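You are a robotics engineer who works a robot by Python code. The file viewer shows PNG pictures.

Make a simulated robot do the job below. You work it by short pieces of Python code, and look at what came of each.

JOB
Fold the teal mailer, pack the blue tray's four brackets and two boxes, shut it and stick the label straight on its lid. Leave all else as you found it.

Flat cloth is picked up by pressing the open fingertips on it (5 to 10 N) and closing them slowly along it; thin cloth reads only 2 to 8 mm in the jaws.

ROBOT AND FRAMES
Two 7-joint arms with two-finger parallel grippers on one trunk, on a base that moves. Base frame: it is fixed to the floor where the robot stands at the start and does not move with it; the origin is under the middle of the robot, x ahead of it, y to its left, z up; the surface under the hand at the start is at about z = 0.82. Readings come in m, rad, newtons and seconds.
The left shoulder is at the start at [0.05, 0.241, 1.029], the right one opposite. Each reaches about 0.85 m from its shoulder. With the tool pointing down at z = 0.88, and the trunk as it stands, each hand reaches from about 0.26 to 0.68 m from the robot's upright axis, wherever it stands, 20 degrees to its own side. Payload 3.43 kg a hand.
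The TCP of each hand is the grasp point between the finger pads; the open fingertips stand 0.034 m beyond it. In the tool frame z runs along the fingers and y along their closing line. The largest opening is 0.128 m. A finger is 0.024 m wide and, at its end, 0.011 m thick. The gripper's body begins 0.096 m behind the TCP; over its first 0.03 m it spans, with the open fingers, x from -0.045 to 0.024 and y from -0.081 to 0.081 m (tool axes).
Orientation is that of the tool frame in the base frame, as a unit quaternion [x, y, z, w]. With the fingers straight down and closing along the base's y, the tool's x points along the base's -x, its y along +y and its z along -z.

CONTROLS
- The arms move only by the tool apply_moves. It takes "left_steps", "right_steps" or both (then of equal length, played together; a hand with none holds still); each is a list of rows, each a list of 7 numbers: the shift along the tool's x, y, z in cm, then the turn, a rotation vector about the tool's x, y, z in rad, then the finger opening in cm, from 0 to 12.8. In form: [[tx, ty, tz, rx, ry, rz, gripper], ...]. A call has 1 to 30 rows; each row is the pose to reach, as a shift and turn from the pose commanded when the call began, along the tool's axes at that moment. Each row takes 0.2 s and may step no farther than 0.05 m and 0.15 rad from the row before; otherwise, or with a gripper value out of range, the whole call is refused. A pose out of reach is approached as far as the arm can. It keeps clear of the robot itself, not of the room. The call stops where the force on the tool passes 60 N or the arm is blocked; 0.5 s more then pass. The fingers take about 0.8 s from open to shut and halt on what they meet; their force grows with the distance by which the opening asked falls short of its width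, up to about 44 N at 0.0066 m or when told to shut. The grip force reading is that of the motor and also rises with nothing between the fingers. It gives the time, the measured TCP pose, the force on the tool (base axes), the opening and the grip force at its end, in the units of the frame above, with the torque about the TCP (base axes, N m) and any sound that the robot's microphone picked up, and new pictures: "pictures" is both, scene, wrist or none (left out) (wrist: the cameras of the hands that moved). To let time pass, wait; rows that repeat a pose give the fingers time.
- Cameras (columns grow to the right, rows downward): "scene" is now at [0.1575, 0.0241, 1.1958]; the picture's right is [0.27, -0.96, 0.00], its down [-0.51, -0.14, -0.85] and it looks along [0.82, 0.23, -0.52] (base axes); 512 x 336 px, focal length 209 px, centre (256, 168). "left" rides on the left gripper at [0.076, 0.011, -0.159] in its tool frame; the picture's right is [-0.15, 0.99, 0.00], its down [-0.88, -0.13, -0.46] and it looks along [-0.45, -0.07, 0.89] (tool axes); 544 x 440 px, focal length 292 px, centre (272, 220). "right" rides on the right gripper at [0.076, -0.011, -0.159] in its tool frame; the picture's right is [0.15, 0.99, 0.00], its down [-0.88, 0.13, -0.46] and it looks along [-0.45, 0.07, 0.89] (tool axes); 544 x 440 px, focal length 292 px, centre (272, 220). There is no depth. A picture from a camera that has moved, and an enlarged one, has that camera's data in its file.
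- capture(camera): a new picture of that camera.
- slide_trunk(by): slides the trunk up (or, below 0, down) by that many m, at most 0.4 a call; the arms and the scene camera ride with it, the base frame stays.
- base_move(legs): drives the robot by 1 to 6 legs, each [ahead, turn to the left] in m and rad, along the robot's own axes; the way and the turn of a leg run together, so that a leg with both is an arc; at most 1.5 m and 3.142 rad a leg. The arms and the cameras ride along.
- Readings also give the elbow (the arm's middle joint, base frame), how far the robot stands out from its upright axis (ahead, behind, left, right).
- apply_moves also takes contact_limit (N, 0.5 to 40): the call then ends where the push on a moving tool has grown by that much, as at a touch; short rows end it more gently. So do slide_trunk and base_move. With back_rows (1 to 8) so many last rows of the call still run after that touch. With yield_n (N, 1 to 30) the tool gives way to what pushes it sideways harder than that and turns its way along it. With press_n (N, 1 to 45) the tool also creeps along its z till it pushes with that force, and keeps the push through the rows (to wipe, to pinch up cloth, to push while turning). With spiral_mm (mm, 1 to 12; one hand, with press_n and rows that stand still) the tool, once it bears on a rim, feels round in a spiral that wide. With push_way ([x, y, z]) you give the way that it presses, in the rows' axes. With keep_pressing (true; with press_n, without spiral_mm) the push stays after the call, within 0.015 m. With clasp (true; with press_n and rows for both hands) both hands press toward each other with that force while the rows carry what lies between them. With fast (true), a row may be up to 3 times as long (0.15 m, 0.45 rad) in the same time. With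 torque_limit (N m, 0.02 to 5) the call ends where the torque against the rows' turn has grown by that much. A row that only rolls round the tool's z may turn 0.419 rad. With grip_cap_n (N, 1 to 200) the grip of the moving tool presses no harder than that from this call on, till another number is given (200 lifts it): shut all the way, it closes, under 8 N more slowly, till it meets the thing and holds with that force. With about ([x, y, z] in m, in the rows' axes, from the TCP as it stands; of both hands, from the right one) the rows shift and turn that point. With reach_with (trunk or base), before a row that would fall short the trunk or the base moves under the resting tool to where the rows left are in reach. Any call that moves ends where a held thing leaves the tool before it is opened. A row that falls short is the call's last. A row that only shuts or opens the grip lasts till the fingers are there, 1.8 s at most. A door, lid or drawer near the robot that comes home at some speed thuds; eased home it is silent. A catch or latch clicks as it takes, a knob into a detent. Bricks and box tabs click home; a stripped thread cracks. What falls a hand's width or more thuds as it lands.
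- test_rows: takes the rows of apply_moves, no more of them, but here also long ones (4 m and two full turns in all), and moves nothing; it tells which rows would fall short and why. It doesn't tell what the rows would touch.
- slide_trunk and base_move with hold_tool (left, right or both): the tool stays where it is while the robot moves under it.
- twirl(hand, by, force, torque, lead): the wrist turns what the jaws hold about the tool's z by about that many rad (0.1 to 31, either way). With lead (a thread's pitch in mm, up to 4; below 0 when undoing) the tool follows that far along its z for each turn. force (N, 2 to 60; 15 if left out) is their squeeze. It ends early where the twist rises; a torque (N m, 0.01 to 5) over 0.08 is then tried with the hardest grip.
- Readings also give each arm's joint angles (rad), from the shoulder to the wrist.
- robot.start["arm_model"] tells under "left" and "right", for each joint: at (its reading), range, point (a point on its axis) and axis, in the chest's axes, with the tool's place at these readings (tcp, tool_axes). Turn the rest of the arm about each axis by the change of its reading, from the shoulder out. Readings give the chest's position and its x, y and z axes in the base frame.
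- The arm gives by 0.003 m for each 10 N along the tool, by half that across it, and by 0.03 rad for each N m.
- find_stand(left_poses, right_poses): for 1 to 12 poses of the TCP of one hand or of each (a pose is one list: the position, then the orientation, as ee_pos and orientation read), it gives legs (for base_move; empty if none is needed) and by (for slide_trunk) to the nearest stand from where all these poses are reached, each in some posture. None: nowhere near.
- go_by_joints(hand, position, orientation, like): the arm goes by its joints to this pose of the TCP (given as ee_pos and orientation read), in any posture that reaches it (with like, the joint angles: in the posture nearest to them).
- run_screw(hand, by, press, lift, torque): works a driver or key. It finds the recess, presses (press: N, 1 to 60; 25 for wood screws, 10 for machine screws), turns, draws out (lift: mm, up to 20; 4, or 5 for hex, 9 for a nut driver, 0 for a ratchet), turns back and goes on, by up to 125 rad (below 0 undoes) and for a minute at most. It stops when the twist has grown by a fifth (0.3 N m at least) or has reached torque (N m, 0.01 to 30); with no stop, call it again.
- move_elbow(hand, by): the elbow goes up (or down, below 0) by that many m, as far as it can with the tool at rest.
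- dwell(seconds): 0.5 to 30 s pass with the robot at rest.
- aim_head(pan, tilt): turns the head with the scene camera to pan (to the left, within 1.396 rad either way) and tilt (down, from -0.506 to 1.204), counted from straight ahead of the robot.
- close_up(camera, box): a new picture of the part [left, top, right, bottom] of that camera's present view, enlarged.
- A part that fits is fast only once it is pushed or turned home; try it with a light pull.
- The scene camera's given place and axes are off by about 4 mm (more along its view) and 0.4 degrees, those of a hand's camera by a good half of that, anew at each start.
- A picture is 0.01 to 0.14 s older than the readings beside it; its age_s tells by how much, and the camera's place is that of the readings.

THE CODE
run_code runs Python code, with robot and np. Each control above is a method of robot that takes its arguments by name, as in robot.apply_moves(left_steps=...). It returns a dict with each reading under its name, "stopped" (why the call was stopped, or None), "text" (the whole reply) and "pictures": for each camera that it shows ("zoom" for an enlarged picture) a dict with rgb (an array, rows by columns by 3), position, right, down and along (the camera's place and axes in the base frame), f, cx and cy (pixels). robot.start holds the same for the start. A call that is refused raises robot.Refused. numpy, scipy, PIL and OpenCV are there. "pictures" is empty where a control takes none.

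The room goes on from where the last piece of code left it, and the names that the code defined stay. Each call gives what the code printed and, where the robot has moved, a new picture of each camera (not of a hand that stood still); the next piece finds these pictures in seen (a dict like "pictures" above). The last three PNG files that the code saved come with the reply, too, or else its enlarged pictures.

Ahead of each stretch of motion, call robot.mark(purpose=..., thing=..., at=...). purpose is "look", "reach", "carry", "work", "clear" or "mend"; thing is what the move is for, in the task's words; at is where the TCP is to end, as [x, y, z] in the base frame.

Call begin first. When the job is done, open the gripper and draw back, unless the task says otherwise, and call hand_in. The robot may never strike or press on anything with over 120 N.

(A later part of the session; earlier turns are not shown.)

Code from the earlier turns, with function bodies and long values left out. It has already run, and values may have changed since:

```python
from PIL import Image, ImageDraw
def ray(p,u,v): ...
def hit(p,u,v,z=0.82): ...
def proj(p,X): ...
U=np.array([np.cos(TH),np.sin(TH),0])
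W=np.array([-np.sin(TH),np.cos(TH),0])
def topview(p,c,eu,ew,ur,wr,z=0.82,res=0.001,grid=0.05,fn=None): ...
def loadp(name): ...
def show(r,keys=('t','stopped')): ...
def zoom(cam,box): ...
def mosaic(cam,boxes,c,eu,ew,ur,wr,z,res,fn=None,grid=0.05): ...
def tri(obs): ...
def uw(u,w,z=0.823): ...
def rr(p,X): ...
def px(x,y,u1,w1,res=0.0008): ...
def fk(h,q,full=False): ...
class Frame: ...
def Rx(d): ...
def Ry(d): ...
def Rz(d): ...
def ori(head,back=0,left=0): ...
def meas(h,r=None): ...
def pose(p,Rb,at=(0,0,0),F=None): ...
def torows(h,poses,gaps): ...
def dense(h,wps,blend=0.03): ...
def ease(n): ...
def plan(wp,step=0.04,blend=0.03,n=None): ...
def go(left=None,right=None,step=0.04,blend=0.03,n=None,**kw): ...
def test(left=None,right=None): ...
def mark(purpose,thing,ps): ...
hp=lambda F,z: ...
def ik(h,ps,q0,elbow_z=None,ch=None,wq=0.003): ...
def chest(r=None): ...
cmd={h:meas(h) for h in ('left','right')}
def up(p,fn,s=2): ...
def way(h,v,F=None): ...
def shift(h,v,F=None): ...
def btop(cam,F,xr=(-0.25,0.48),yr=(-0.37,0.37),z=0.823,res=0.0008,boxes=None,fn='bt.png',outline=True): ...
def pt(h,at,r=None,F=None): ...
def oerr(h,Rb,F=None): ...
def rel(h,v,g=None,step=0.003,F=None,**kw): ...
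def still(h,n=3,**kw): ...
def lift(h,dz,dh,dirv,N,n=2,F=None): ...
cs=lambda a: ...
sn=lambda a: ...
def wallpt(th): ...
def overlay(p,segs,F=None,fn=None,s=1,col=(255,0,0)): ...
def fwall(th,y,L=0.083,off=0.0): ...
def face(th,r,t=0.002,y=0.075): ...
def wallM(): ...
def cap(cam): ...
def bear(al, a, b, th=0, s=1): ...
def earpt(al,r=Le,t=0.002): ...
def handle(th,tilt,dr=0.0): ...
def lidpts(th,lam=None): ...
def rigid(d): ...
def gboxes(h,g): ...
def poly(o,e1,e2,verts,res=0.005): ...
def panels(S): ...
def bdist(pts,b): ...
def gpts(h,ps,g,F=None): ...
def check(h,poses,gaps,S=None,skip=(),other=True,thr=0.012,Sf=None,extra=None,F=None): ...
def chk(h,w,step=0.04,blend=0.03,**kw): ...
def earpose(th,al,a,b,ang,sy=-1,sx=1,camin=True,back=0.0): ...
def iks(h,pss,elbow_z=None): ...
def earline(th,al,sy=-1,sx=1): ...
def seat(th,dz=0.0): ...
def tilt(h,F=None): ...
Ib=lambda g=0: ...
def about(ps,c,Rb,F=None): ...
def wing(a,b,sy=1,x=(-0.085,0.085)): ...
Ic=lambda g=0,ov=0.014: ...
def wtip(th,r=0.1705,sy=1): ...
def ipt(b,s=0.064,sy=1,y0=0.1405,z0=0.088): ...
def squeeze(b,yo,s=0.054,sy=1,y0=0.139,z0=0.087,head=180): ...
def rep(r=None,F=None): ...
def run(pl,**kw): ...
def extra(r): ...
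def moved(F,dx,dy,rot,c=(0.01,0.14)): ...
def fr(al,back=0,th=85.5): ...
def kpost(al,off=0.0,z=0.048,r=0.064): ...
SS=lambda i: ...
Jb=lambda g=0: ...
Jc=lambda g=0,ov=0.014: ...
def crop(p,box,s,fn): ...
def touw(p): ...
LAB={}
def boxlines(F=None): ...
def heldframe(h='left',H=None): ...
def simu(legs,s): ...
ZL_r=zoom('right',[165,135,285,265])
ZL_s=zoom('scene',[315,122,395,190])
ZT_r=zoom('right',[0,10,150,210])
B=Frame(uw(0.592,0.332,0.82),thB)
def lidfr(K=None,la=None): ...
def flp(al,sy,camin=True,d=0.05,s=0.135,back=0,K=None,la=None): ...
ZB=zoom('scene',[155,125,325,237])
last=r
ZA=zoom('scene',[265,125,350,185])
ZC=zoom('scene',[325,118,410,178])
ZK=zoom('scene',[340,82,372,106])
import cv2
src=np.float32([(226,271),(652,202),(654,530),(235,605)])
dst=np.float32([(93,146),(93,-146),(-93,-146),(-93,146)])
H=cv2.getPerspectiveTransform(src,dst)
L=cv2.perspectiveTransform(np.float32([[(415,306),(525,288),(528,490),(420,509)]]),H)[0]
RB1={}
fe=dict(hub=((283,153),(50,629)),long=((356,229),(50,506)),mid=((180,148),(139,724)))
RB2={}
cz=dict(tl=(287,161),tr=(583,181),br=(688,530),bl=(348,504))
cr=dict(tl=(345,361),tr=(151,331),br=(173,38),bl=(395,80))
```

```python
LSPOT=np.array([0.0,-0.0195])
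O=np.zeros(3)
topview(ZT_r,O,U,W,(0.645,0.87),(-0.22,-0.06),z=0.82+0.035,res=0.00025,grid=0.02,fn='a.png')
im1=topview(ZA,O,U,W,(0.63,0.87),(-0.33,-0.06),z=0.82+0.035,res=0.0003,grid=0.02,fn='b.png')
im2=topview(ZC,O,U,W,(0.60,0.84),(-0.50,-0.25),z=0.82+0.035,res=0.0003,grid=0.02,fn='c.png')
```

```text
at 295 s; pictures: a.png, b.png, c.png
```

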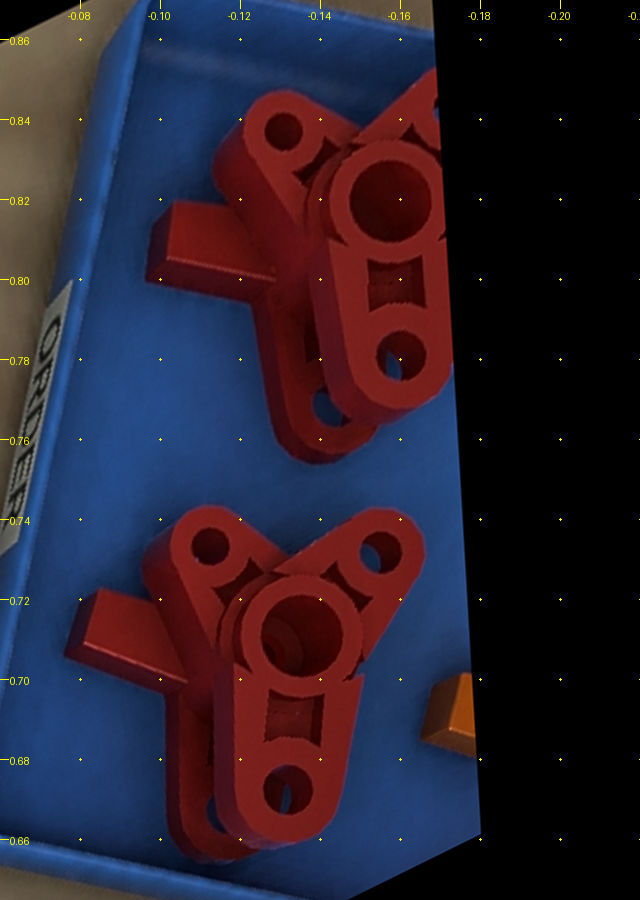

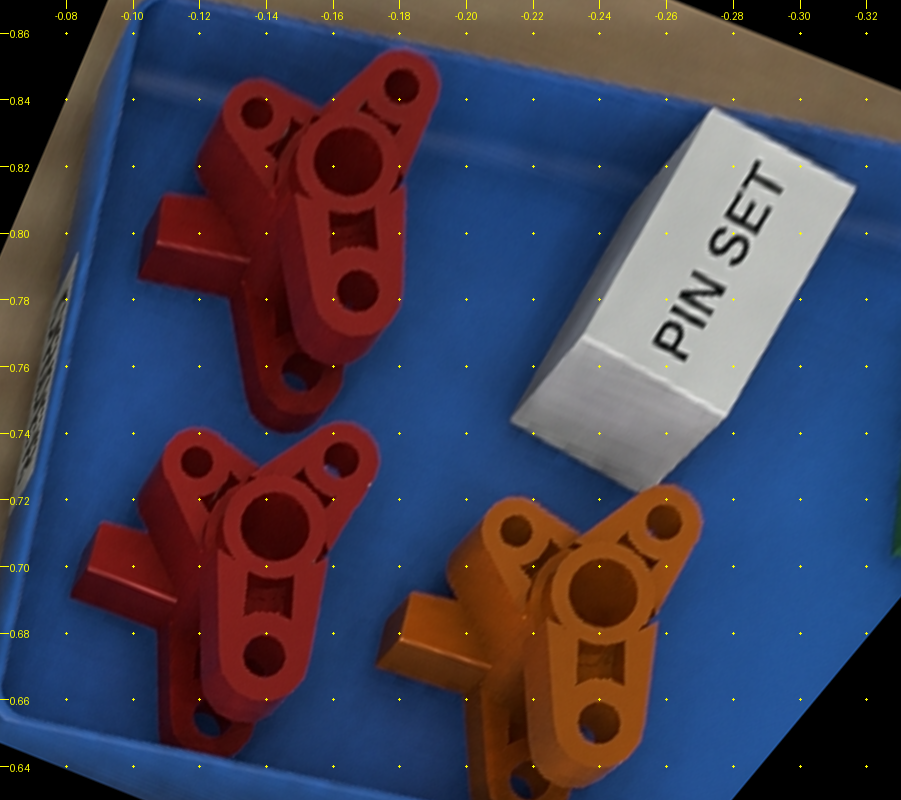

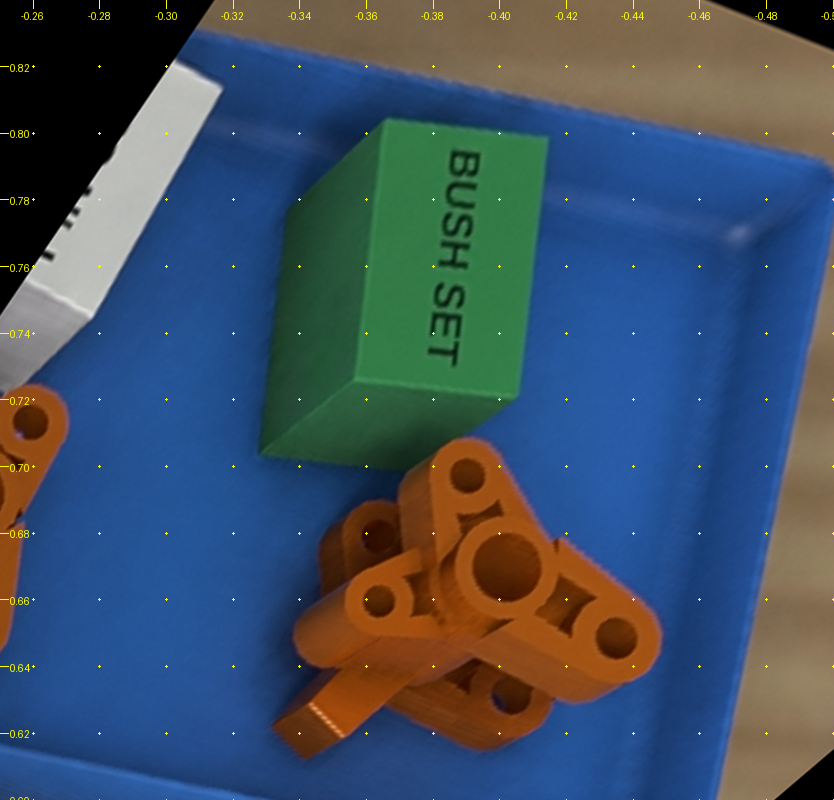

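```python
from scipy.optimize import least_squares, minimize
# box pose from ZB
obs={(-0.093,0.1415,0.0):(151,566),(-0.093,-0.1415,0.0):(891,606),(-0.092,0.146,0.087):(77,461),(-0.092,-0.146,0.087):(938,508),(0.092,0.146,0.087):(215,83),(0.092,-0.146,0.087):(893,112)}
def fitB(p,obs,F,s=2):
    def f(x):
        G_=moved(F,x[0],x[1],x[2],(0,0)); return np.concatenate([proj(p,G_.p(k))*s-np.array(v) for k,v in obs.items()])
    r=least_squares(f,[0,0,0],x_scale=[0.001,0.001,0.3]); print(r.x.round(4),f(r.x).round(1)); return moved(F,*r.x,(0,0))
B2=fitB(ZB,obs,B)
def discs_bracket():
    D=[(0,0,0.018)]
    for t in np.linspace(0,1,6): D.append((0.039*t,0,0.017-0.004*t))
    for t in np.linspace(0.3,1,4): D+= [(-0.023*t,0.018*t,0.015-0.004*t),(-0.022*t,-0.022*t,0.015-0.0045*t)]
    for t in np.linspace(0.4,1,6): D.append((-0.007*t,-0.045*t,0.009))
    return np.array(D)
def discs_box(L=0.079,Wd=0.049,r=0.004):
    P=[(x,s*(Wd/2-r)) for x in np.linspace(-L/2+r,L/2-r,13) for s in (1,-1)]+[(s*(L/2-r),y) for y in np.linspace(-Wd/2+r,Wd/2-r,8) for s in (1,-1)]
    return np.array([(x,y,r+0.0008) for x,y in P]+[(x,0,Wd/2) for x in (-0.014,0,0.014)])
DB,DX=discs_bracket(),discs_box()
def fing(x0,half): return np.array([(x0+dx,s*(half+0.0075),0.0075) for dx in (-0.006,0,0.006) for s in (1,-1)])
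FB,FX=fing(0.027,0.019),fing(0.008,0.029)
def place(D,x):
    c,s=np.cos(x[2]),np.sin(x[2]); return np.c_[x[0]+c*D[:,0]-s*D[:,1],x[1]+s*D[:,0]+c*D[:,1],D[:,2]]
def dd(A,Bb): return (np.hypot(A[:,None,0]-Bb[None,:,0],A[:,None,1]-Bb[None,:,1])-A[:,None,2]-Bb[None,:,2]).min()
def clear(X,kinds):
    S=[place(DB if k=='b' else DX,x) for k,x in zip(kinds,X)]; Fg=[place(FB if k=='b' else FX,x) for k,x in zip(kinds,X)]
    c=[]
    for i,A in enumerate(S):
        c+=[(A[:,0]-A[:,2]).min()+0.082,0.091-(A[:,0]+A[:,2]).max(),0.128-(np.abs(A[:,1])+A[:,2]).max(),0.137-(np.abs(Fg[i][:,1])+Fg[i][:,2]).max(),0.09-(np.abs(Fg[i][:,0])+Fg[i][:,2]).max()]
        for j in range(i): c+=[dd(A,S[j]),dd(Fg[i],S[j])+0.002]
    return np.array(c)
kinds='bbbbxx'
best=None; rng=np.random.default_rng(0)
import time; t0=time.time()
X0=np.array([[0.05,0.065,np.pi],[-0.025,0.065,np.pi],[0.05,-0.025,np.pi],[-0.025,-0.025,np.pi],[0.045,-0.097,np.pi],[-0.037,-0.097,np.pi]])
for it in range(6):
    x0=X0+(rng.normal(size=X0.shape)*[0.005,0.008,0.3]*(it>0))*np.array([[1]]*4+[[0.2]]*2)
    v=np.r_[(x0*[100,100,5]).ravel(),0]
    cons={'type':'ineq','fun':lambda v:100*clear(v[:-1].reshape(6,3)/[100,100,5],kinds)-v[-1]}
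    bd=[b for i in range(6) for b in ((-8,8),(-12,12),(5*(np.pi-0.6),5*(np.pi+0.6)))]+[(-3,3)]
    r=minimize(lambda v:-v[-1],v,constraints=[cons],bounds=bd,method='SLSQP',options=dict(maxiter=40))
    X=r.x[:-1].reshape(6,3)/[100,100,5]; m=clear(X,kinds).min(); print(round(m,4),round(time.time()-t0,1))
    if best is None or m>best[0]: best=(m,X)
    if time.time()-t0>40: break
print(best[0],(best[1]*[1000,1000,180/np.pi]).round(0))
def drawlay(X,kinds,fn):
    im=Image.new('RGB',(900,620),'white'); dr=ImageDraw.Draw(im); f=lambda x,y:(450-y*3000,310-x*3000)
    dr.rectangle([*f(0.09,0.1357),*f(-0.09,-0.1357)],outline='black')
    for k,x in zip(kinds,X):
        for D,col in ((DB if k=='b' else DX,'red'),(FB if k=='b' else FX,'blue')):
            for a,b,r_ in place(D,x): dr.ellipse([*f(a+r_,b+r_),*f(a-r_,b-r_)],outline=col)
    im.save(fn)
drawlay(best[1],kinds,'a.png')
```

```text
[ 0.0063 -0.0013 -0.5107] [ 6.1  4.8 -6.9  6.  -4.7 -3.3  5.2 -3.8 -3.5 -3.1  3.6 -3.4]
0.004 1.2
0.004 2.3
0.004 3.3
0.004 4.4
0.003 5.1
0.004 6.1
0.004039369429899707 [[ 50.  72. 168.]
 [-28.  65. 197.]
 [ 49. -18. 163.]
 [-28. -21. 197.]
 [ 47. -86. 180.]
 [-38. -89. 180.]]
at 295 s; pictures: a.png
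```

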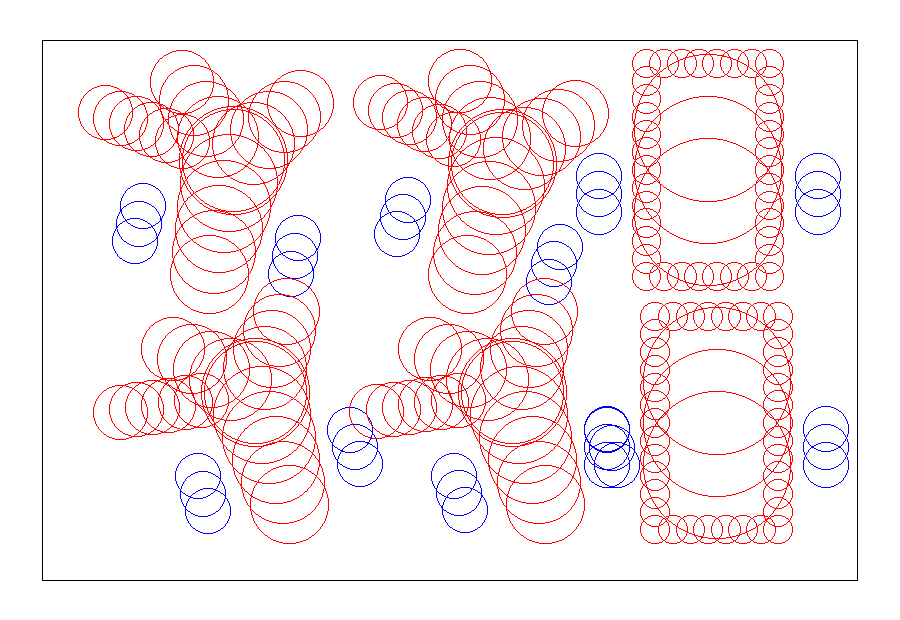

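```python
LAY=best[1].copy()
PRb=cap('right')
B=moved(B,0.005,0.0,-0.4,(0,0))
overlay(PRb,boxlines(),fn='b.png',s=2)
TF=Frame(np.array([0,0,0.82]),np.radians(-22.3))
def bgrasp(hub,lng,z=0.043,gx=0.027):
    d=np.array(lng)-np.array(hub); a=np.degrees(np.arctan2(d[1],d[0])); d/=np.linalg.norm(d); c=np.array(hub)+gx*d
    return pose([c[0],c[1],z],ori(a),F=TF)
def upz(ps,dz): return (ps[0]+np.array([0,0,dz]),ps[1])
g=bgrasp((0.6915,-0.234),(0.653,-0.233))
iks('right',[upz(g,0.08),g])
mark('reach','orange bracket',g)
go(right=[(pose([0.665,-0.10,0.20],ori(186),F=TF),4.5),(upz(g,0.075),4.8)],step=0.045)
p=cap('right'); topview(p,O,U,W,(0.60,0.78),(-0.32,-0.15),z=0.82+0.036,res=0.0002,grid=0.02,fn='a.png')
```

```text
[ 1.76  1.71 -1.62  1.91 -1.55  1.71 -2.59] 0.0 0.0 [ 0.03 -0.55 -0.01]
   [ 1.65  1.71 -1.79  1.91 -1.63  1.45 -2.59] 0.0 0.0 [ 0.03 -0.55 -0.01]
t 297.9 stopped: None
 l box [-6.9, 251.7, 217.3] F [0.5, 0.8, 0.1] T [0.01, 0.02, 0.01] gap 0.0300 gf 0.1 q [1.77, 1.02, -1.4, 1.8, 1.76, -1.89, 0.03]
 r box [-109.6, -558.7, 117.8] F [-0.5, -0.0, 0.5] T [-0.02, -0.02, 0.01] gap 0.0482 gf 0.1 q [1.65, 1.71, -1.53, 1.92, -1.53, 1.69, -2.59]
at 298 s; pictures: scene, right, b.png, a.png
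```

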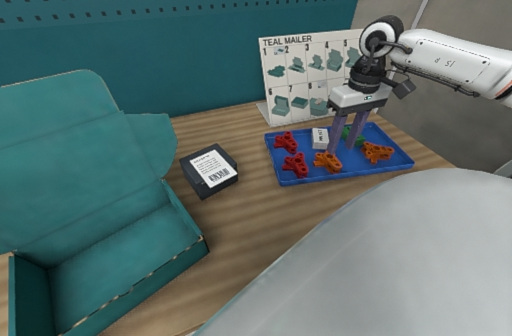

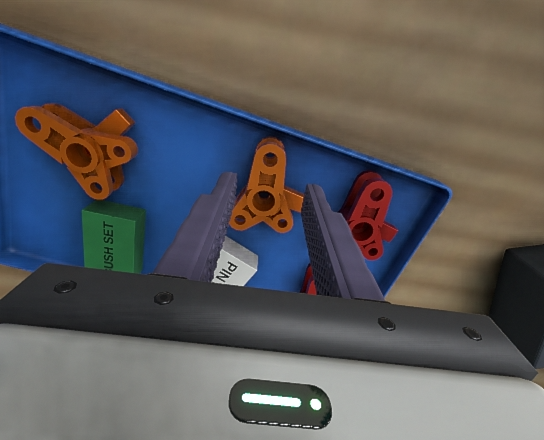

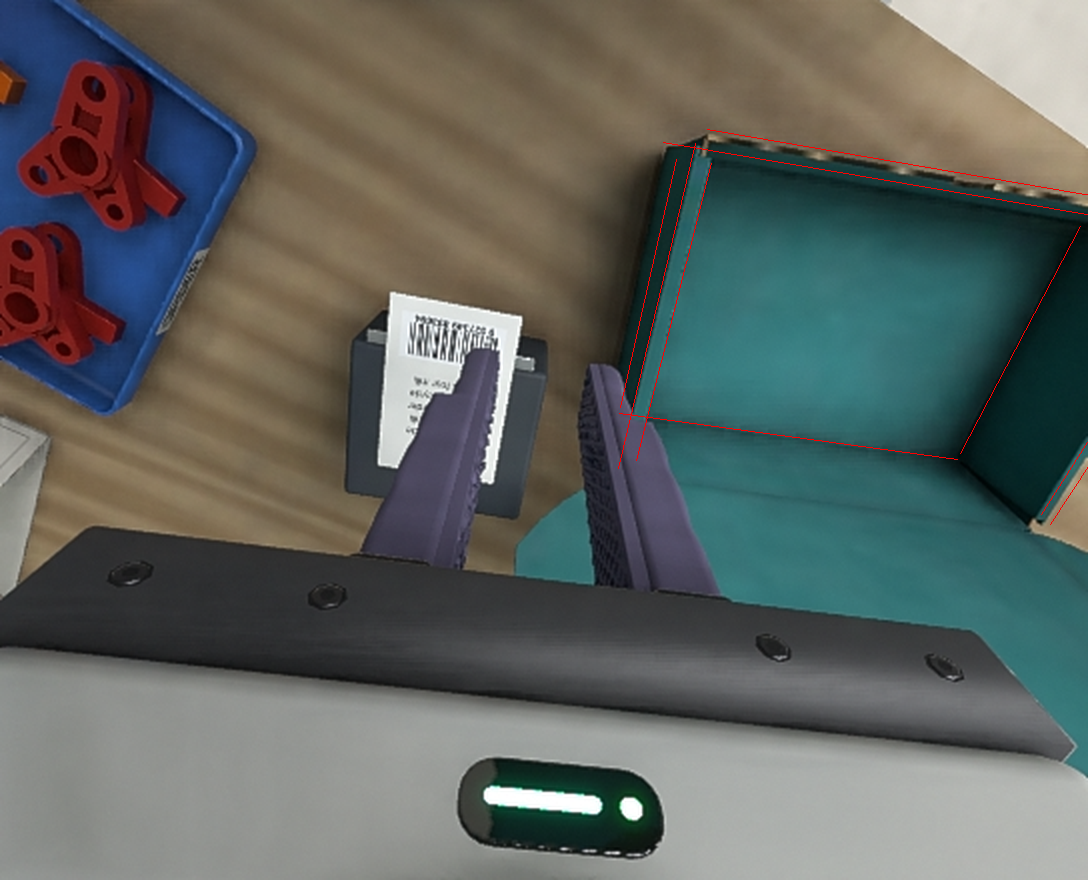

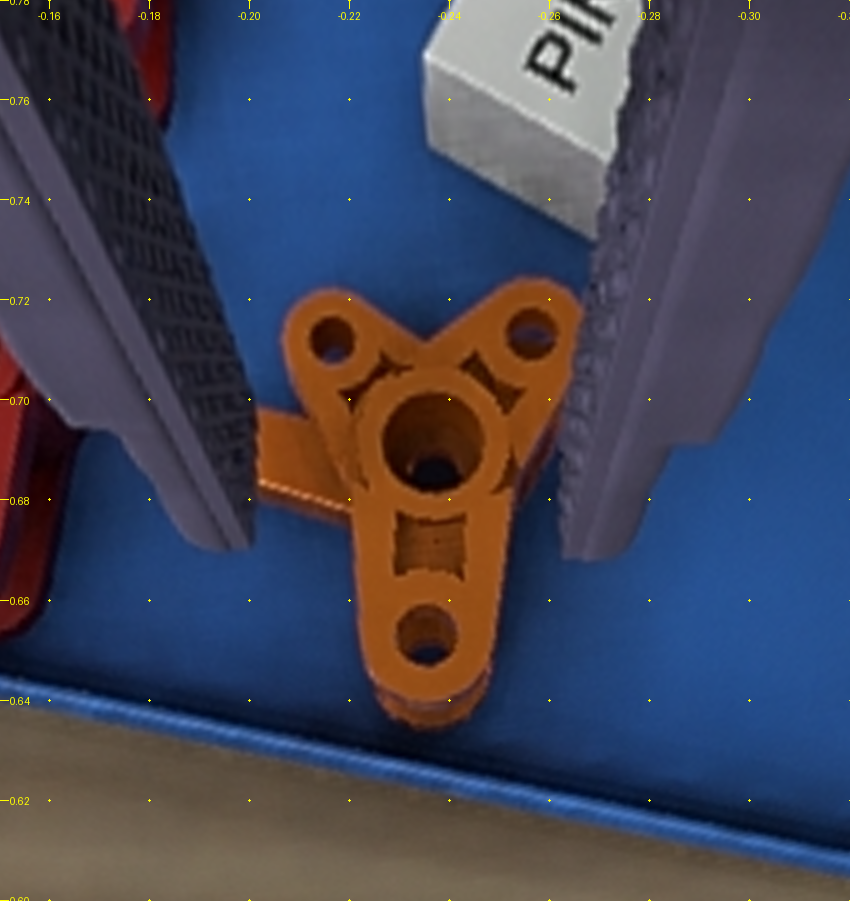

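```python
PT1=p; ZT1=zoom('right',[5,85,165,280]); ZT1b=zoom('right',[320,160,420,280])
g=bgrasp((0.6915,-0.2365),(0.6532,-0.2353))
go(right=[(g,4.6)],step=0.03)
run({'right':([g],[0])},grip_cap_n=25); rep()
topview(ZT1,O,U,W,(0.60,0.82),(-0.48,-0.30),z=0.82+0.036,res=0.00025,grid=0.02,fn='a.png')
topview(ZT1b,O,U,W,(0.64,0.76),(-0.19,-0.07),z=0.82+0.036,res=0.0002,grid=0.02,fn='b.png')
```

```text
t 299.1 stopped: None
 l box [-7.1, 251.5, 217.1] F [0.1, 0.1, 0.1] T [-0.01, -0.04, 0.02] gap 0.0300 gf 0.0 q [1.75, 1.02, -1.38, 1.81, 1.75, -1.89, 0.03]
 r box [-111.8, -563.1, 42.2] F [0.7, -0.1, 0.2] T [0.01, 0.0, -0.02] gap 0.0461 gf 0.2 q [1.7, 1.72, -1.82, 1.91, -1.64, 1.45, -2.59]
t 300.6 stopped: None
 l box [-7.0, 251.5, 217.3] F [0.3, -0.3, -0.1] T [0.03, 0.02, -0.02] gap 0.0300 gf 0.0 q [1.75, 1.02, -1.38, 1.81, 1.75, -1.89, 0.03]
 r box [-111.7, -563.1, 42.3] F [0.6, 1.0, -0.3] T [0.01, -0.02, 0.0] gap 0.0264 gf 26.2 q [1.69, 1.72, -1.82, 1.91, -1.64, 1.46, -2.59]
at 301 s; pictures: scene, right, a.png, b.png
```

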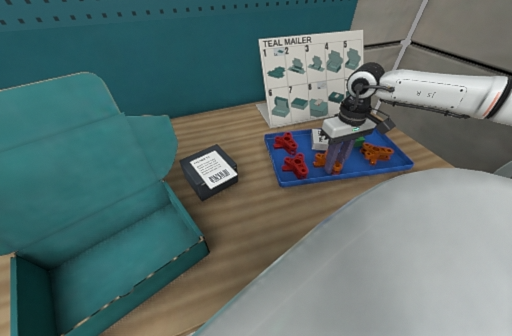

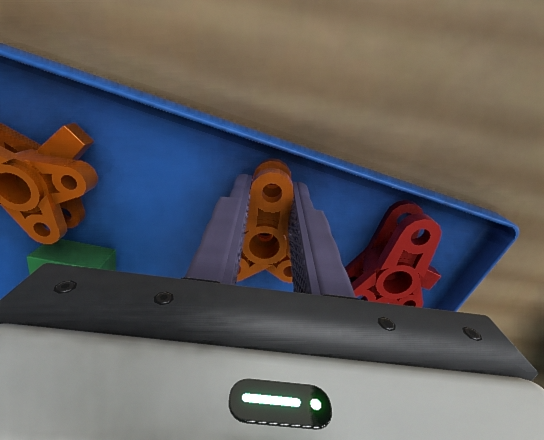

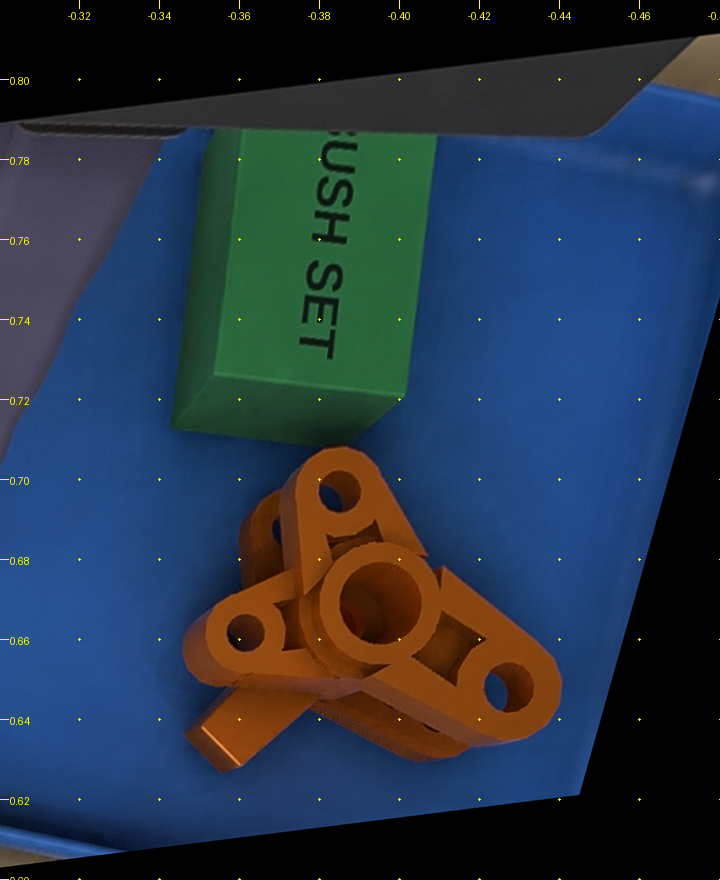

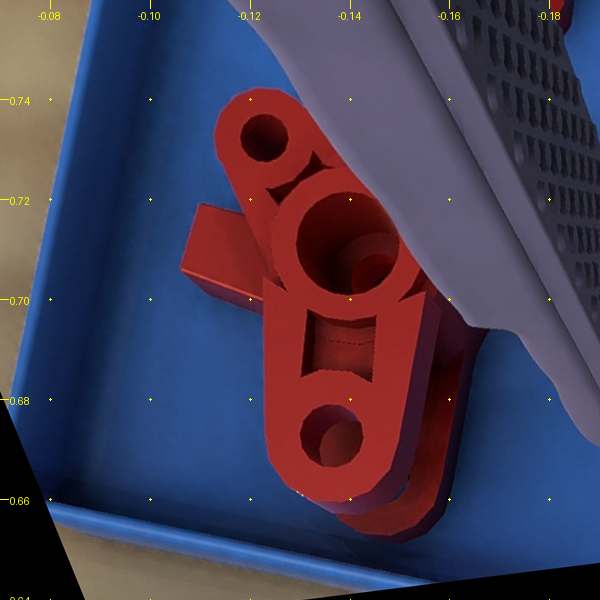

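```python
def bplace(x,z=0.0415,gx=0.027,flip=False):
    a=np.degrees(x[2]); return pose([x[0]+gx*cs(a),x[1]+gx*sn(a),z],ori(a+(180 if flip else 0)))
t=bplace(LAY[0])
w=[(upz(cmd['right'],0.07),0),(pose([-0.06,-0.36,0.165],ori(165)),0),(upz(t,0.125),0),(upz(t,0.010),0)]
chk('right',w,thr=0.02); iks('right',[x[0] for x in w])
mark('carry','orange bracket',t)
go(right=w,step=0.045,blend=0.035)
overlay(cap('right'),boxlines(),fn='a.png',s=2)
```

```text
right 44 rows; near: {'table/': (0.0175, 43)}
   [ 1.79  1.72 -1.68  1.91 -1.56  1.68 -2.59] 0.0 0.0 [ 0.03 -0.55 -0.01]
   [ 1.86  1.22 -1.63  2.09 -1.38  1.71 -1.99] 0.0 0.0 [ 0.17 -0.53  0.03]
   [ 1.78 -0.25 -1.6   0.97 -1.35  1.62 -1.71] 0.0001 0.0 [ 0.34 -0.15  0.06]
   [ 1.59 -0.24 -1.74  1.   -1.46  1.44 -1.69] 0.0 0.0 [ 0.35 -0.15  0.  ]
t 305.4 stopped: None
 l box [-7.0, 251.6, 217.2] F [0.1, 0.5, -0.2] T [0.04, -0.01, 0.02] gap 0.0300 gf 0.1 q [1.79, 1.02, -1.42, 1.8, 1.77, -1.88, 0.02]
 r box [22.8, 78.0, 51.0] F [-0.3, -0.7, 0.2] T [0.01, 0.01, 0.0] gap 0.0263 gf 25.9 q [1.59, -0.24, -1.71, 1.01, -1.48, 1.46, -1.69]
at 305 s; pictures: scene, right, a.png
```

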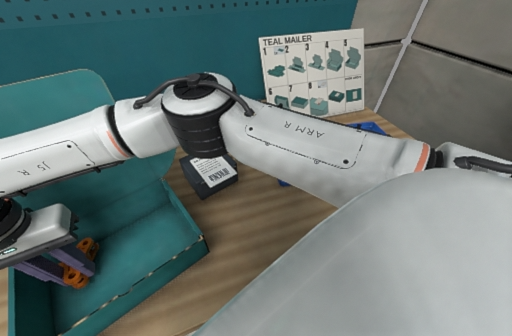

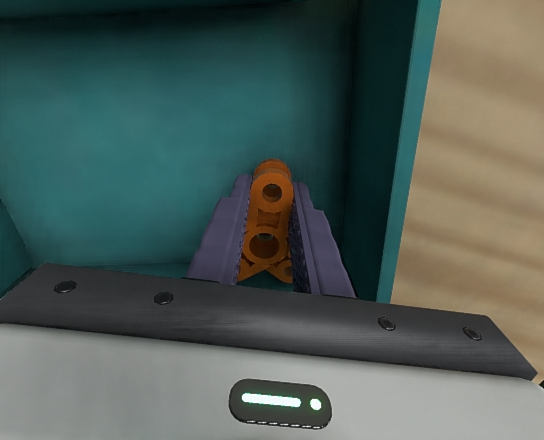

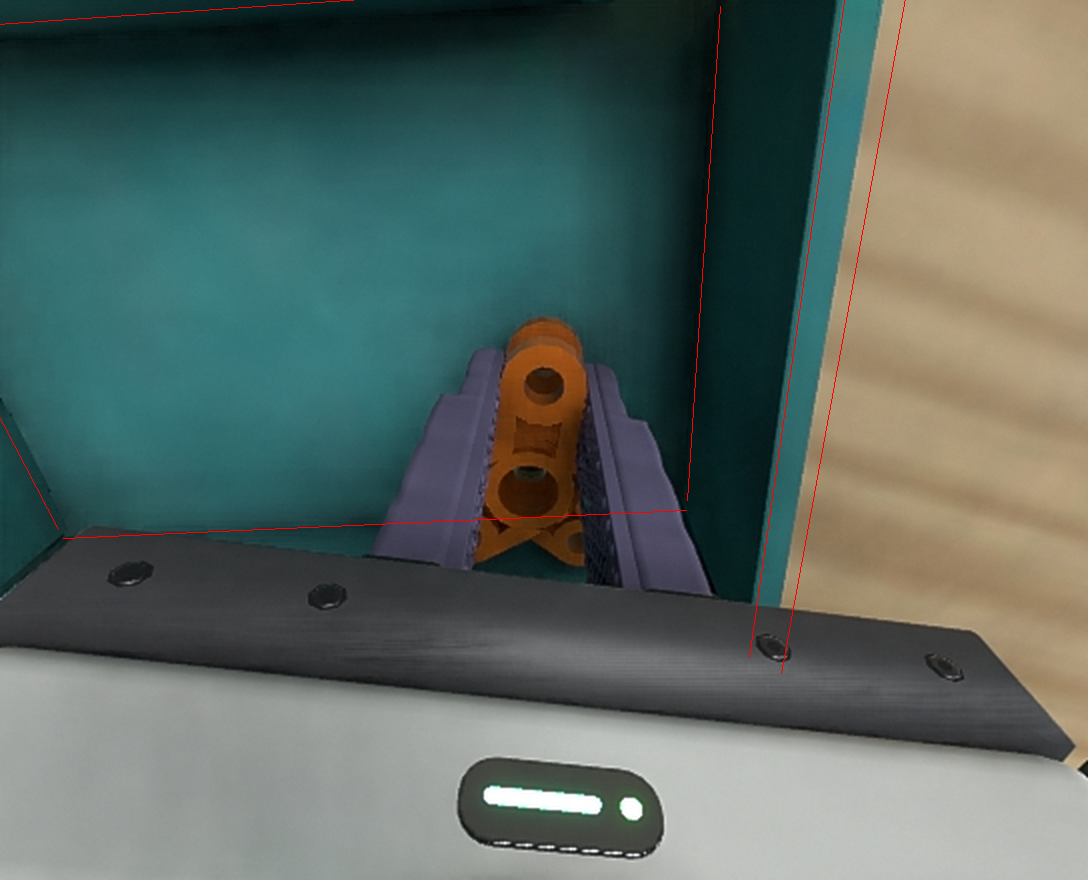

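```python
rel('right',[0,0,-0.014],step=0.004,contact_limit=2)
zP=B.inv(meas('right')[0])[2]; print('zP',zP)
def bgrasp(hub,lng,z=0.043,gx=0.027,flip=False):
    d=np.array(lng)-np.array(hub); a=np.degrees(np.arctan2(d[1],d[0])); d/=np.linalg.norm(d); c=np.array(hub)+gx*d
    return pose([c[0],c[1],z],ori(a+(180 if flip else 0)),F=TF)
g=bgrasp((0.6684,-0.3945),(0.6475,-0.4265),flip=True)
t=cmd['right']
mark('clear','orange bracket',upz(t,0.11))
run({'right':([t,t],[3.9,3.9])})
w=[(upz(t,0.12),3.9),(pose([-0.08,-0.25,0.175],ori(125)),4.5),(pose([-0.15,-0.60,0.16],ori(55)),4.6),(upz(g,0.07),4.6)]
chk('right',w,thr=0.02); iks('right',[x[0] for x in w]+[g])
```

```text
t 306.9 stopped: stopped in row 5 (right hand): the force on the tool changed by as much as was asked; the commanded pose now lies on the row's line, as far along as the tool got
 l box [-7.0, 251.6, 217.2] F [0.3, 0.2, -0.2] T [-0.02, -0.0, 0.02] gap 0.0300 gf 0.0 q [1.79, 1.02, -1.42, 1.8, 1.77, -1.88, 0.02]
 r box [23.5, 77.8, 41.9] F [0.5, -0.2, 0.2] T [0.0, -0.02, 0.03] gap 0.0263 gf 25.5 q [1.57, -0.24, -1.72, 1.0, -1.49, 1.44, -1.69]
zP 0.04190000000000005
right 53 rows; near: {'table/': (0.0186, 0)}
   [ 1.77 -0.24 -1.58  0.97 -1.38  1.63 -1.71] 0.0 0.0 [ 0.34 -0.15  0.06]
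   [ 1.89  0.93 -1.6   2.17 -1.28  1.65 -0.92] 0.0 0.0 [ 0.24 -0.48  0.06]
   [ 1.85  1.82 -1.53  1.88 -1.54  1.88 -0.89] 0.0 0.0 [-0.   -0.55 -0.01]
   [ 1.79  1.84 -1.62  1.44 -1.65  1.73 -1.08] 0.0 0.0 [-0.01 -0.55 -0.01]
   [ 1.75  1.84 -1.81  1.43 -1.61  1.5  -1.08] 0.0 0.0 [-0.01 -0.54 -0.02]
at 308 s; pictures: scene, right
```

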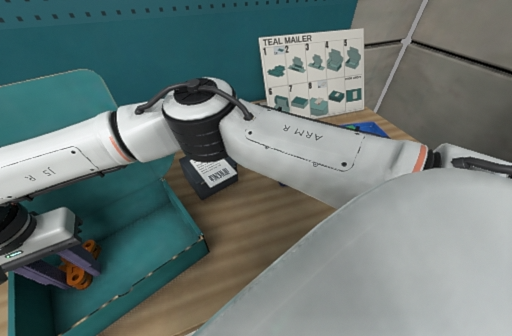

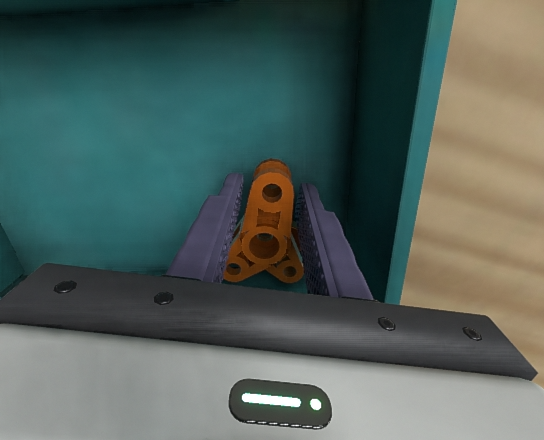

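```python
mark('reach','orange bracket',g)
go(right=w,step=0.046,blend=0.035)
p=cap('right'); topview(p,O,U,W,(0.60,0.76),(-0.48,-0.32),z=0.82+0.0375,res=0.0002,grid=0.02,fn='a.png')
```

```text
t 313.2 stopped: None
 l box [-7.1, 251.7, 217.2] F [-0.2, -0.6, 0.6] T [-0.02, -0.0, 0.04] gap 0.0300 gf 0.0 q [1.79, 1.02, -1.42, 1.8, 1.77, -1.88, 0.02]
 r box [-179.1, -729.4, 111.0] F [0.4, -0.6, -0.1] T [0.01, -0.02, -0.02] gap 0.0454 gf 0.1 q [1.85, 1.85, -1.66, 1.44, -1.67, 1.74, -1.08]
at 313 s; pictures: scene, right, a.png
```

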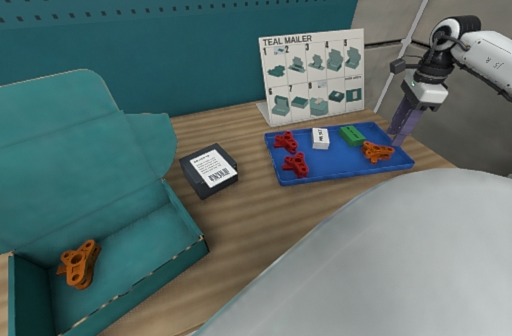

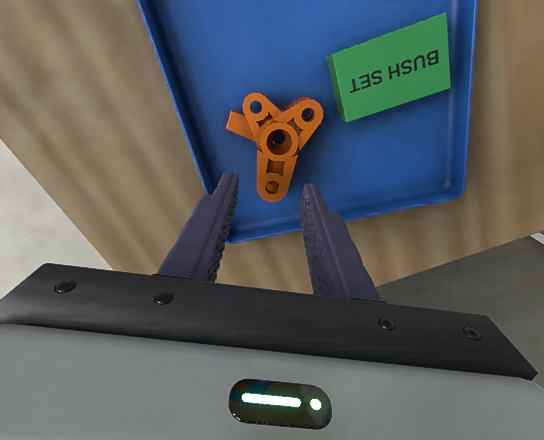

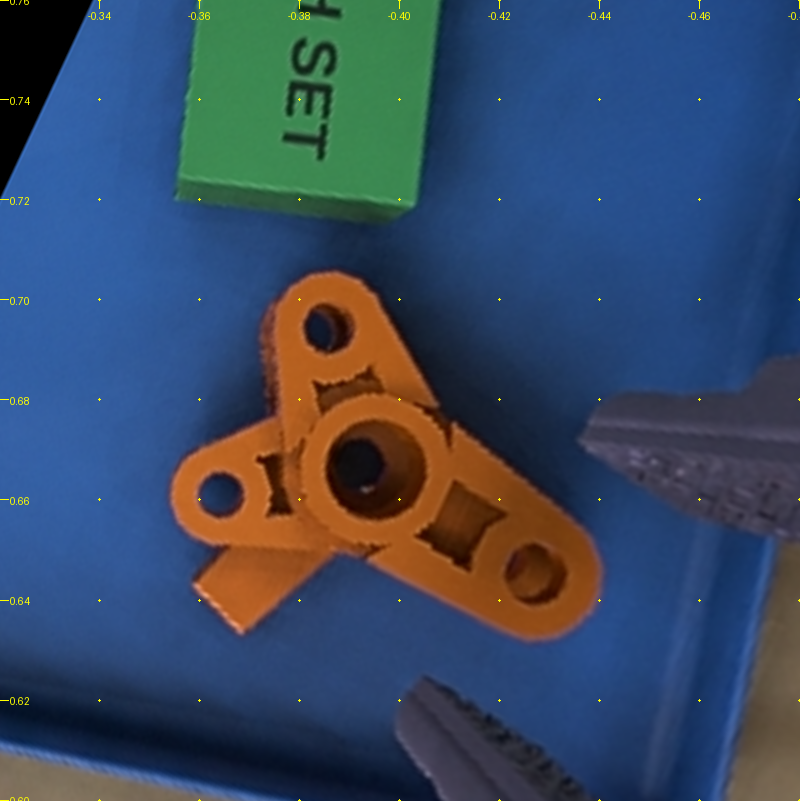

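```python
PT2=p; ZT2=zoom('right',[315,5,465,130])
g=bgrasp((0.6665,-0.3953),(0.646,-0.427),flip=True)
go(right=[(g,4.4)],step=0.03)
run({'right':([g],[0])},grip_cap_n=25); rep()
assert 0.022<last['right_finger_gap']<0.032
t=bplace(LAY[1],z=0.042,flip=True)
w=[(upz(cmd['right'],0.075),0),(pose([-0.11,-0.42,0.165],ori(30)),0),(upz(t,0.125),0),(upz(t,0.012),0)]
chk('right',w,thr=0.025); iks('right',[x[0] for x in w])
mark('carry','orange bracket',t)
go(right=w,step=0.046,blend=0.035)
overlay(cap('right'),boxlines(),fn='a.png',s=2)
```

```text
t 314.6 stopped: None
 l box [-7.0, 251.6, 217.2] F [-0.4, -0.0, -0.6] T [0.02, -0.01, 0.0] gap 0.0300 gf 0.1 q [1.79, 1.02, -1.42, 1.8, 1.77, -1.88, 0.02]
 r box [-180.1, -731.7, 40.6] F [-0.2, 0.1, 0.9] T [0.0, -0.02, 0.01] gap 0.0441 gf 0.2 q [1.82, 1.87, -1.86, 1.45, -1.64, 1.51, -1.07]
t 316.0 stopped: None
 l box [-7.0, 251.7, 217.2] F [0.4, 0.4, -0.4] T [0.02, -0.05, -0.04] gap 0.0300 gf 0.1 q [1.79, 1.02, -1.42, 1.8, 1.77, -1.88, 0.02]
 r box [-179.9, -731.7, 40.7] F [-0.3, 0.6, 2.9] T [0.05, 0.01, -0.01] gap 0.0263 gf 21.1 q [1.82, 1.87, -1.86, 1.45, -1.64, 1.51, -1.08]
right 51 rows; near: {'table/': (0.02, 0)}
   [ 1.87  1.84 -1.65  1.44 -1.68  1.76 -1.09] 0.0 0.0 [-0.01 -0.55 -0.02]
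   [ 1.91  1.49 -1.62  2.2  -1.38  1.79  0.21] 0.0 0.0 [ 0.09 -0.55  0.01]
   [ 1.85 -0.1  -1.6   1.42 -1.29  1.56  1.22] 0.0 0.0 [ 0.35 -0.19  0.08]
   [ 1.67 -0.11 -1.77  1.45 -1.45  1.38  1.25] 0.0 0.0 [ 0.35 -0.19  0.03]
t 321.0 stopped: None
 l box [-7.0, 251.6, 217.3] F [0.5, 0.1, 0.3] T [-0.01, -0.01, -0.01] gap 0.0300 gf 0.1 q [1.79, 1.02, -1.42, 1.8, 1.77, -1.88, 0.02]
 r box [-55.5, 57.6, 50.9] F [0.4, 0.5, -0.5] T [-0.01, 0.01, 0.0] gap 0.0260 gf 26.1 q [1.68, -0.12, -1.79, 1.45, -1.44, 1.36, 1.26]
at 321 s; pictures: scene, right, a.png
```

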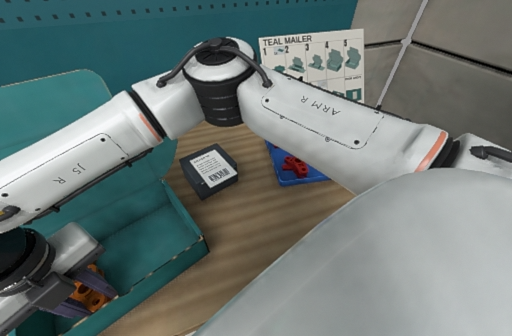

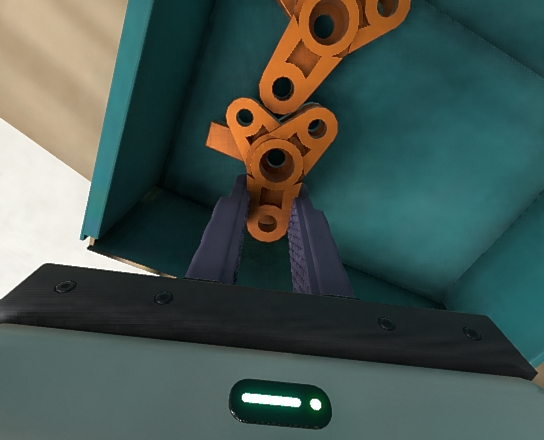

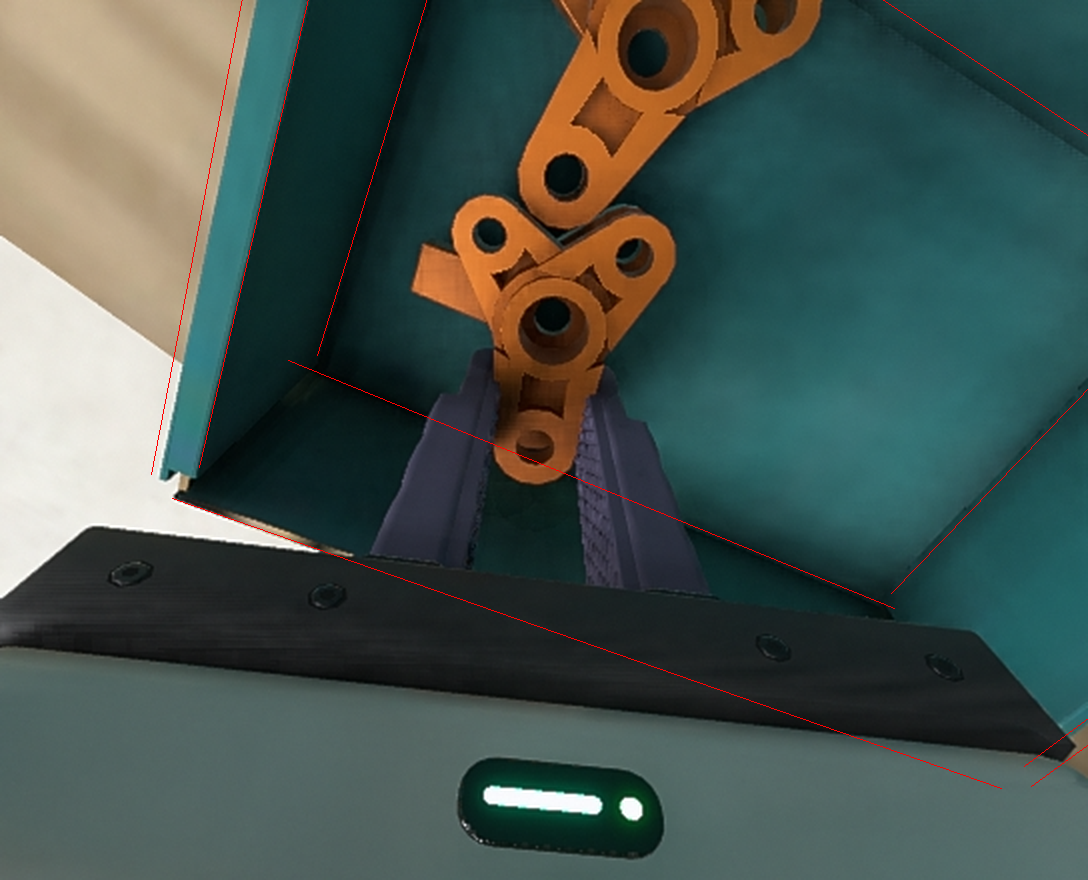

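```python
rel('right',[0,0,-0.016],step=0.004,contact_limit=2)
t=cmd['right']
mark('clear','orange bracket',upz(t,0.11))
run({'right':([t,t],[3.8,3.8])})
g=bgrasp((0.711,-0.1385),(0.6725,-0.1355))
w=[(upz(t,0.115),3.8),(pose([-0.07,-0.2,0.17],ori(85)),4.4),(upz(g,0.10),4.6),(upz(g,0.05),4.6)]
chk('right',w,thr=0.02)
mark('reach','red bracket',g)
go(right=w,step=0.046,blend=0.035)
p=cap('right'); topview(p,O,U,W,(0.64,0.86),(-0.32,-0.07),z=0.82+0.0375,res=0.00025,grid=0.02,fn='a.png')
topview(ZT2,O,U,W,(0.70,0.82),(-0.44,-0.33),z=0.82+0.034,res=0.0002,grid=0.02,fn='b.png')
```

```text
t 322.7 stopped: stopped in row 6 (right hand): the force on the tool changed by as much as was asked; the commanded pose now lies on the row's line, as far along as the tool got
 l box [-7.0, 251.6, 217.2] F [-0.6, 0.5, -0.4] T [0.01, -0.01, -0.02] gap 0.0300 gf 0.0 q [1.79, 1.02, -1.42, 1.8, 1.77, -1.88, 0.02]
 r box [-53.9, 58.3, 39.9] F [-0.7, -0.6, 1.0] T [-0.04, 0.02, -0.02] gap 0.0260 gf 25.8 q [1.66, -0.12, -1.8, 1.45, -1.45, 1.34, 1.26]
right 51 rows; near: {'F/f-': (0.0189, 0), 'F/F-': (0.02, 0), 'table/': (0.0167, 0)}
t 328.9 stopped: None
 l box [-7.1, 251.6, 217.1] F [-0.1, -0.2, -0.5] T [0.01, -0.01, 0.0] gap 0.0300 gf 0.0 q [1.79, 1.02, -1.42, 1.8, 1.77, -1.88, 0.03]
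 r box [-61.1, -474.2, 89.0] F [-0.5, -0.0, 0.5] T [0.02, -0.02, 0.01] gap 0.0450 gf 0.1 q [1.61, 1.48, -1.59, 1.97, -1.56, 1.59, -2.25]
at 329 s; pictures: scene, right, a.png, b.png
```

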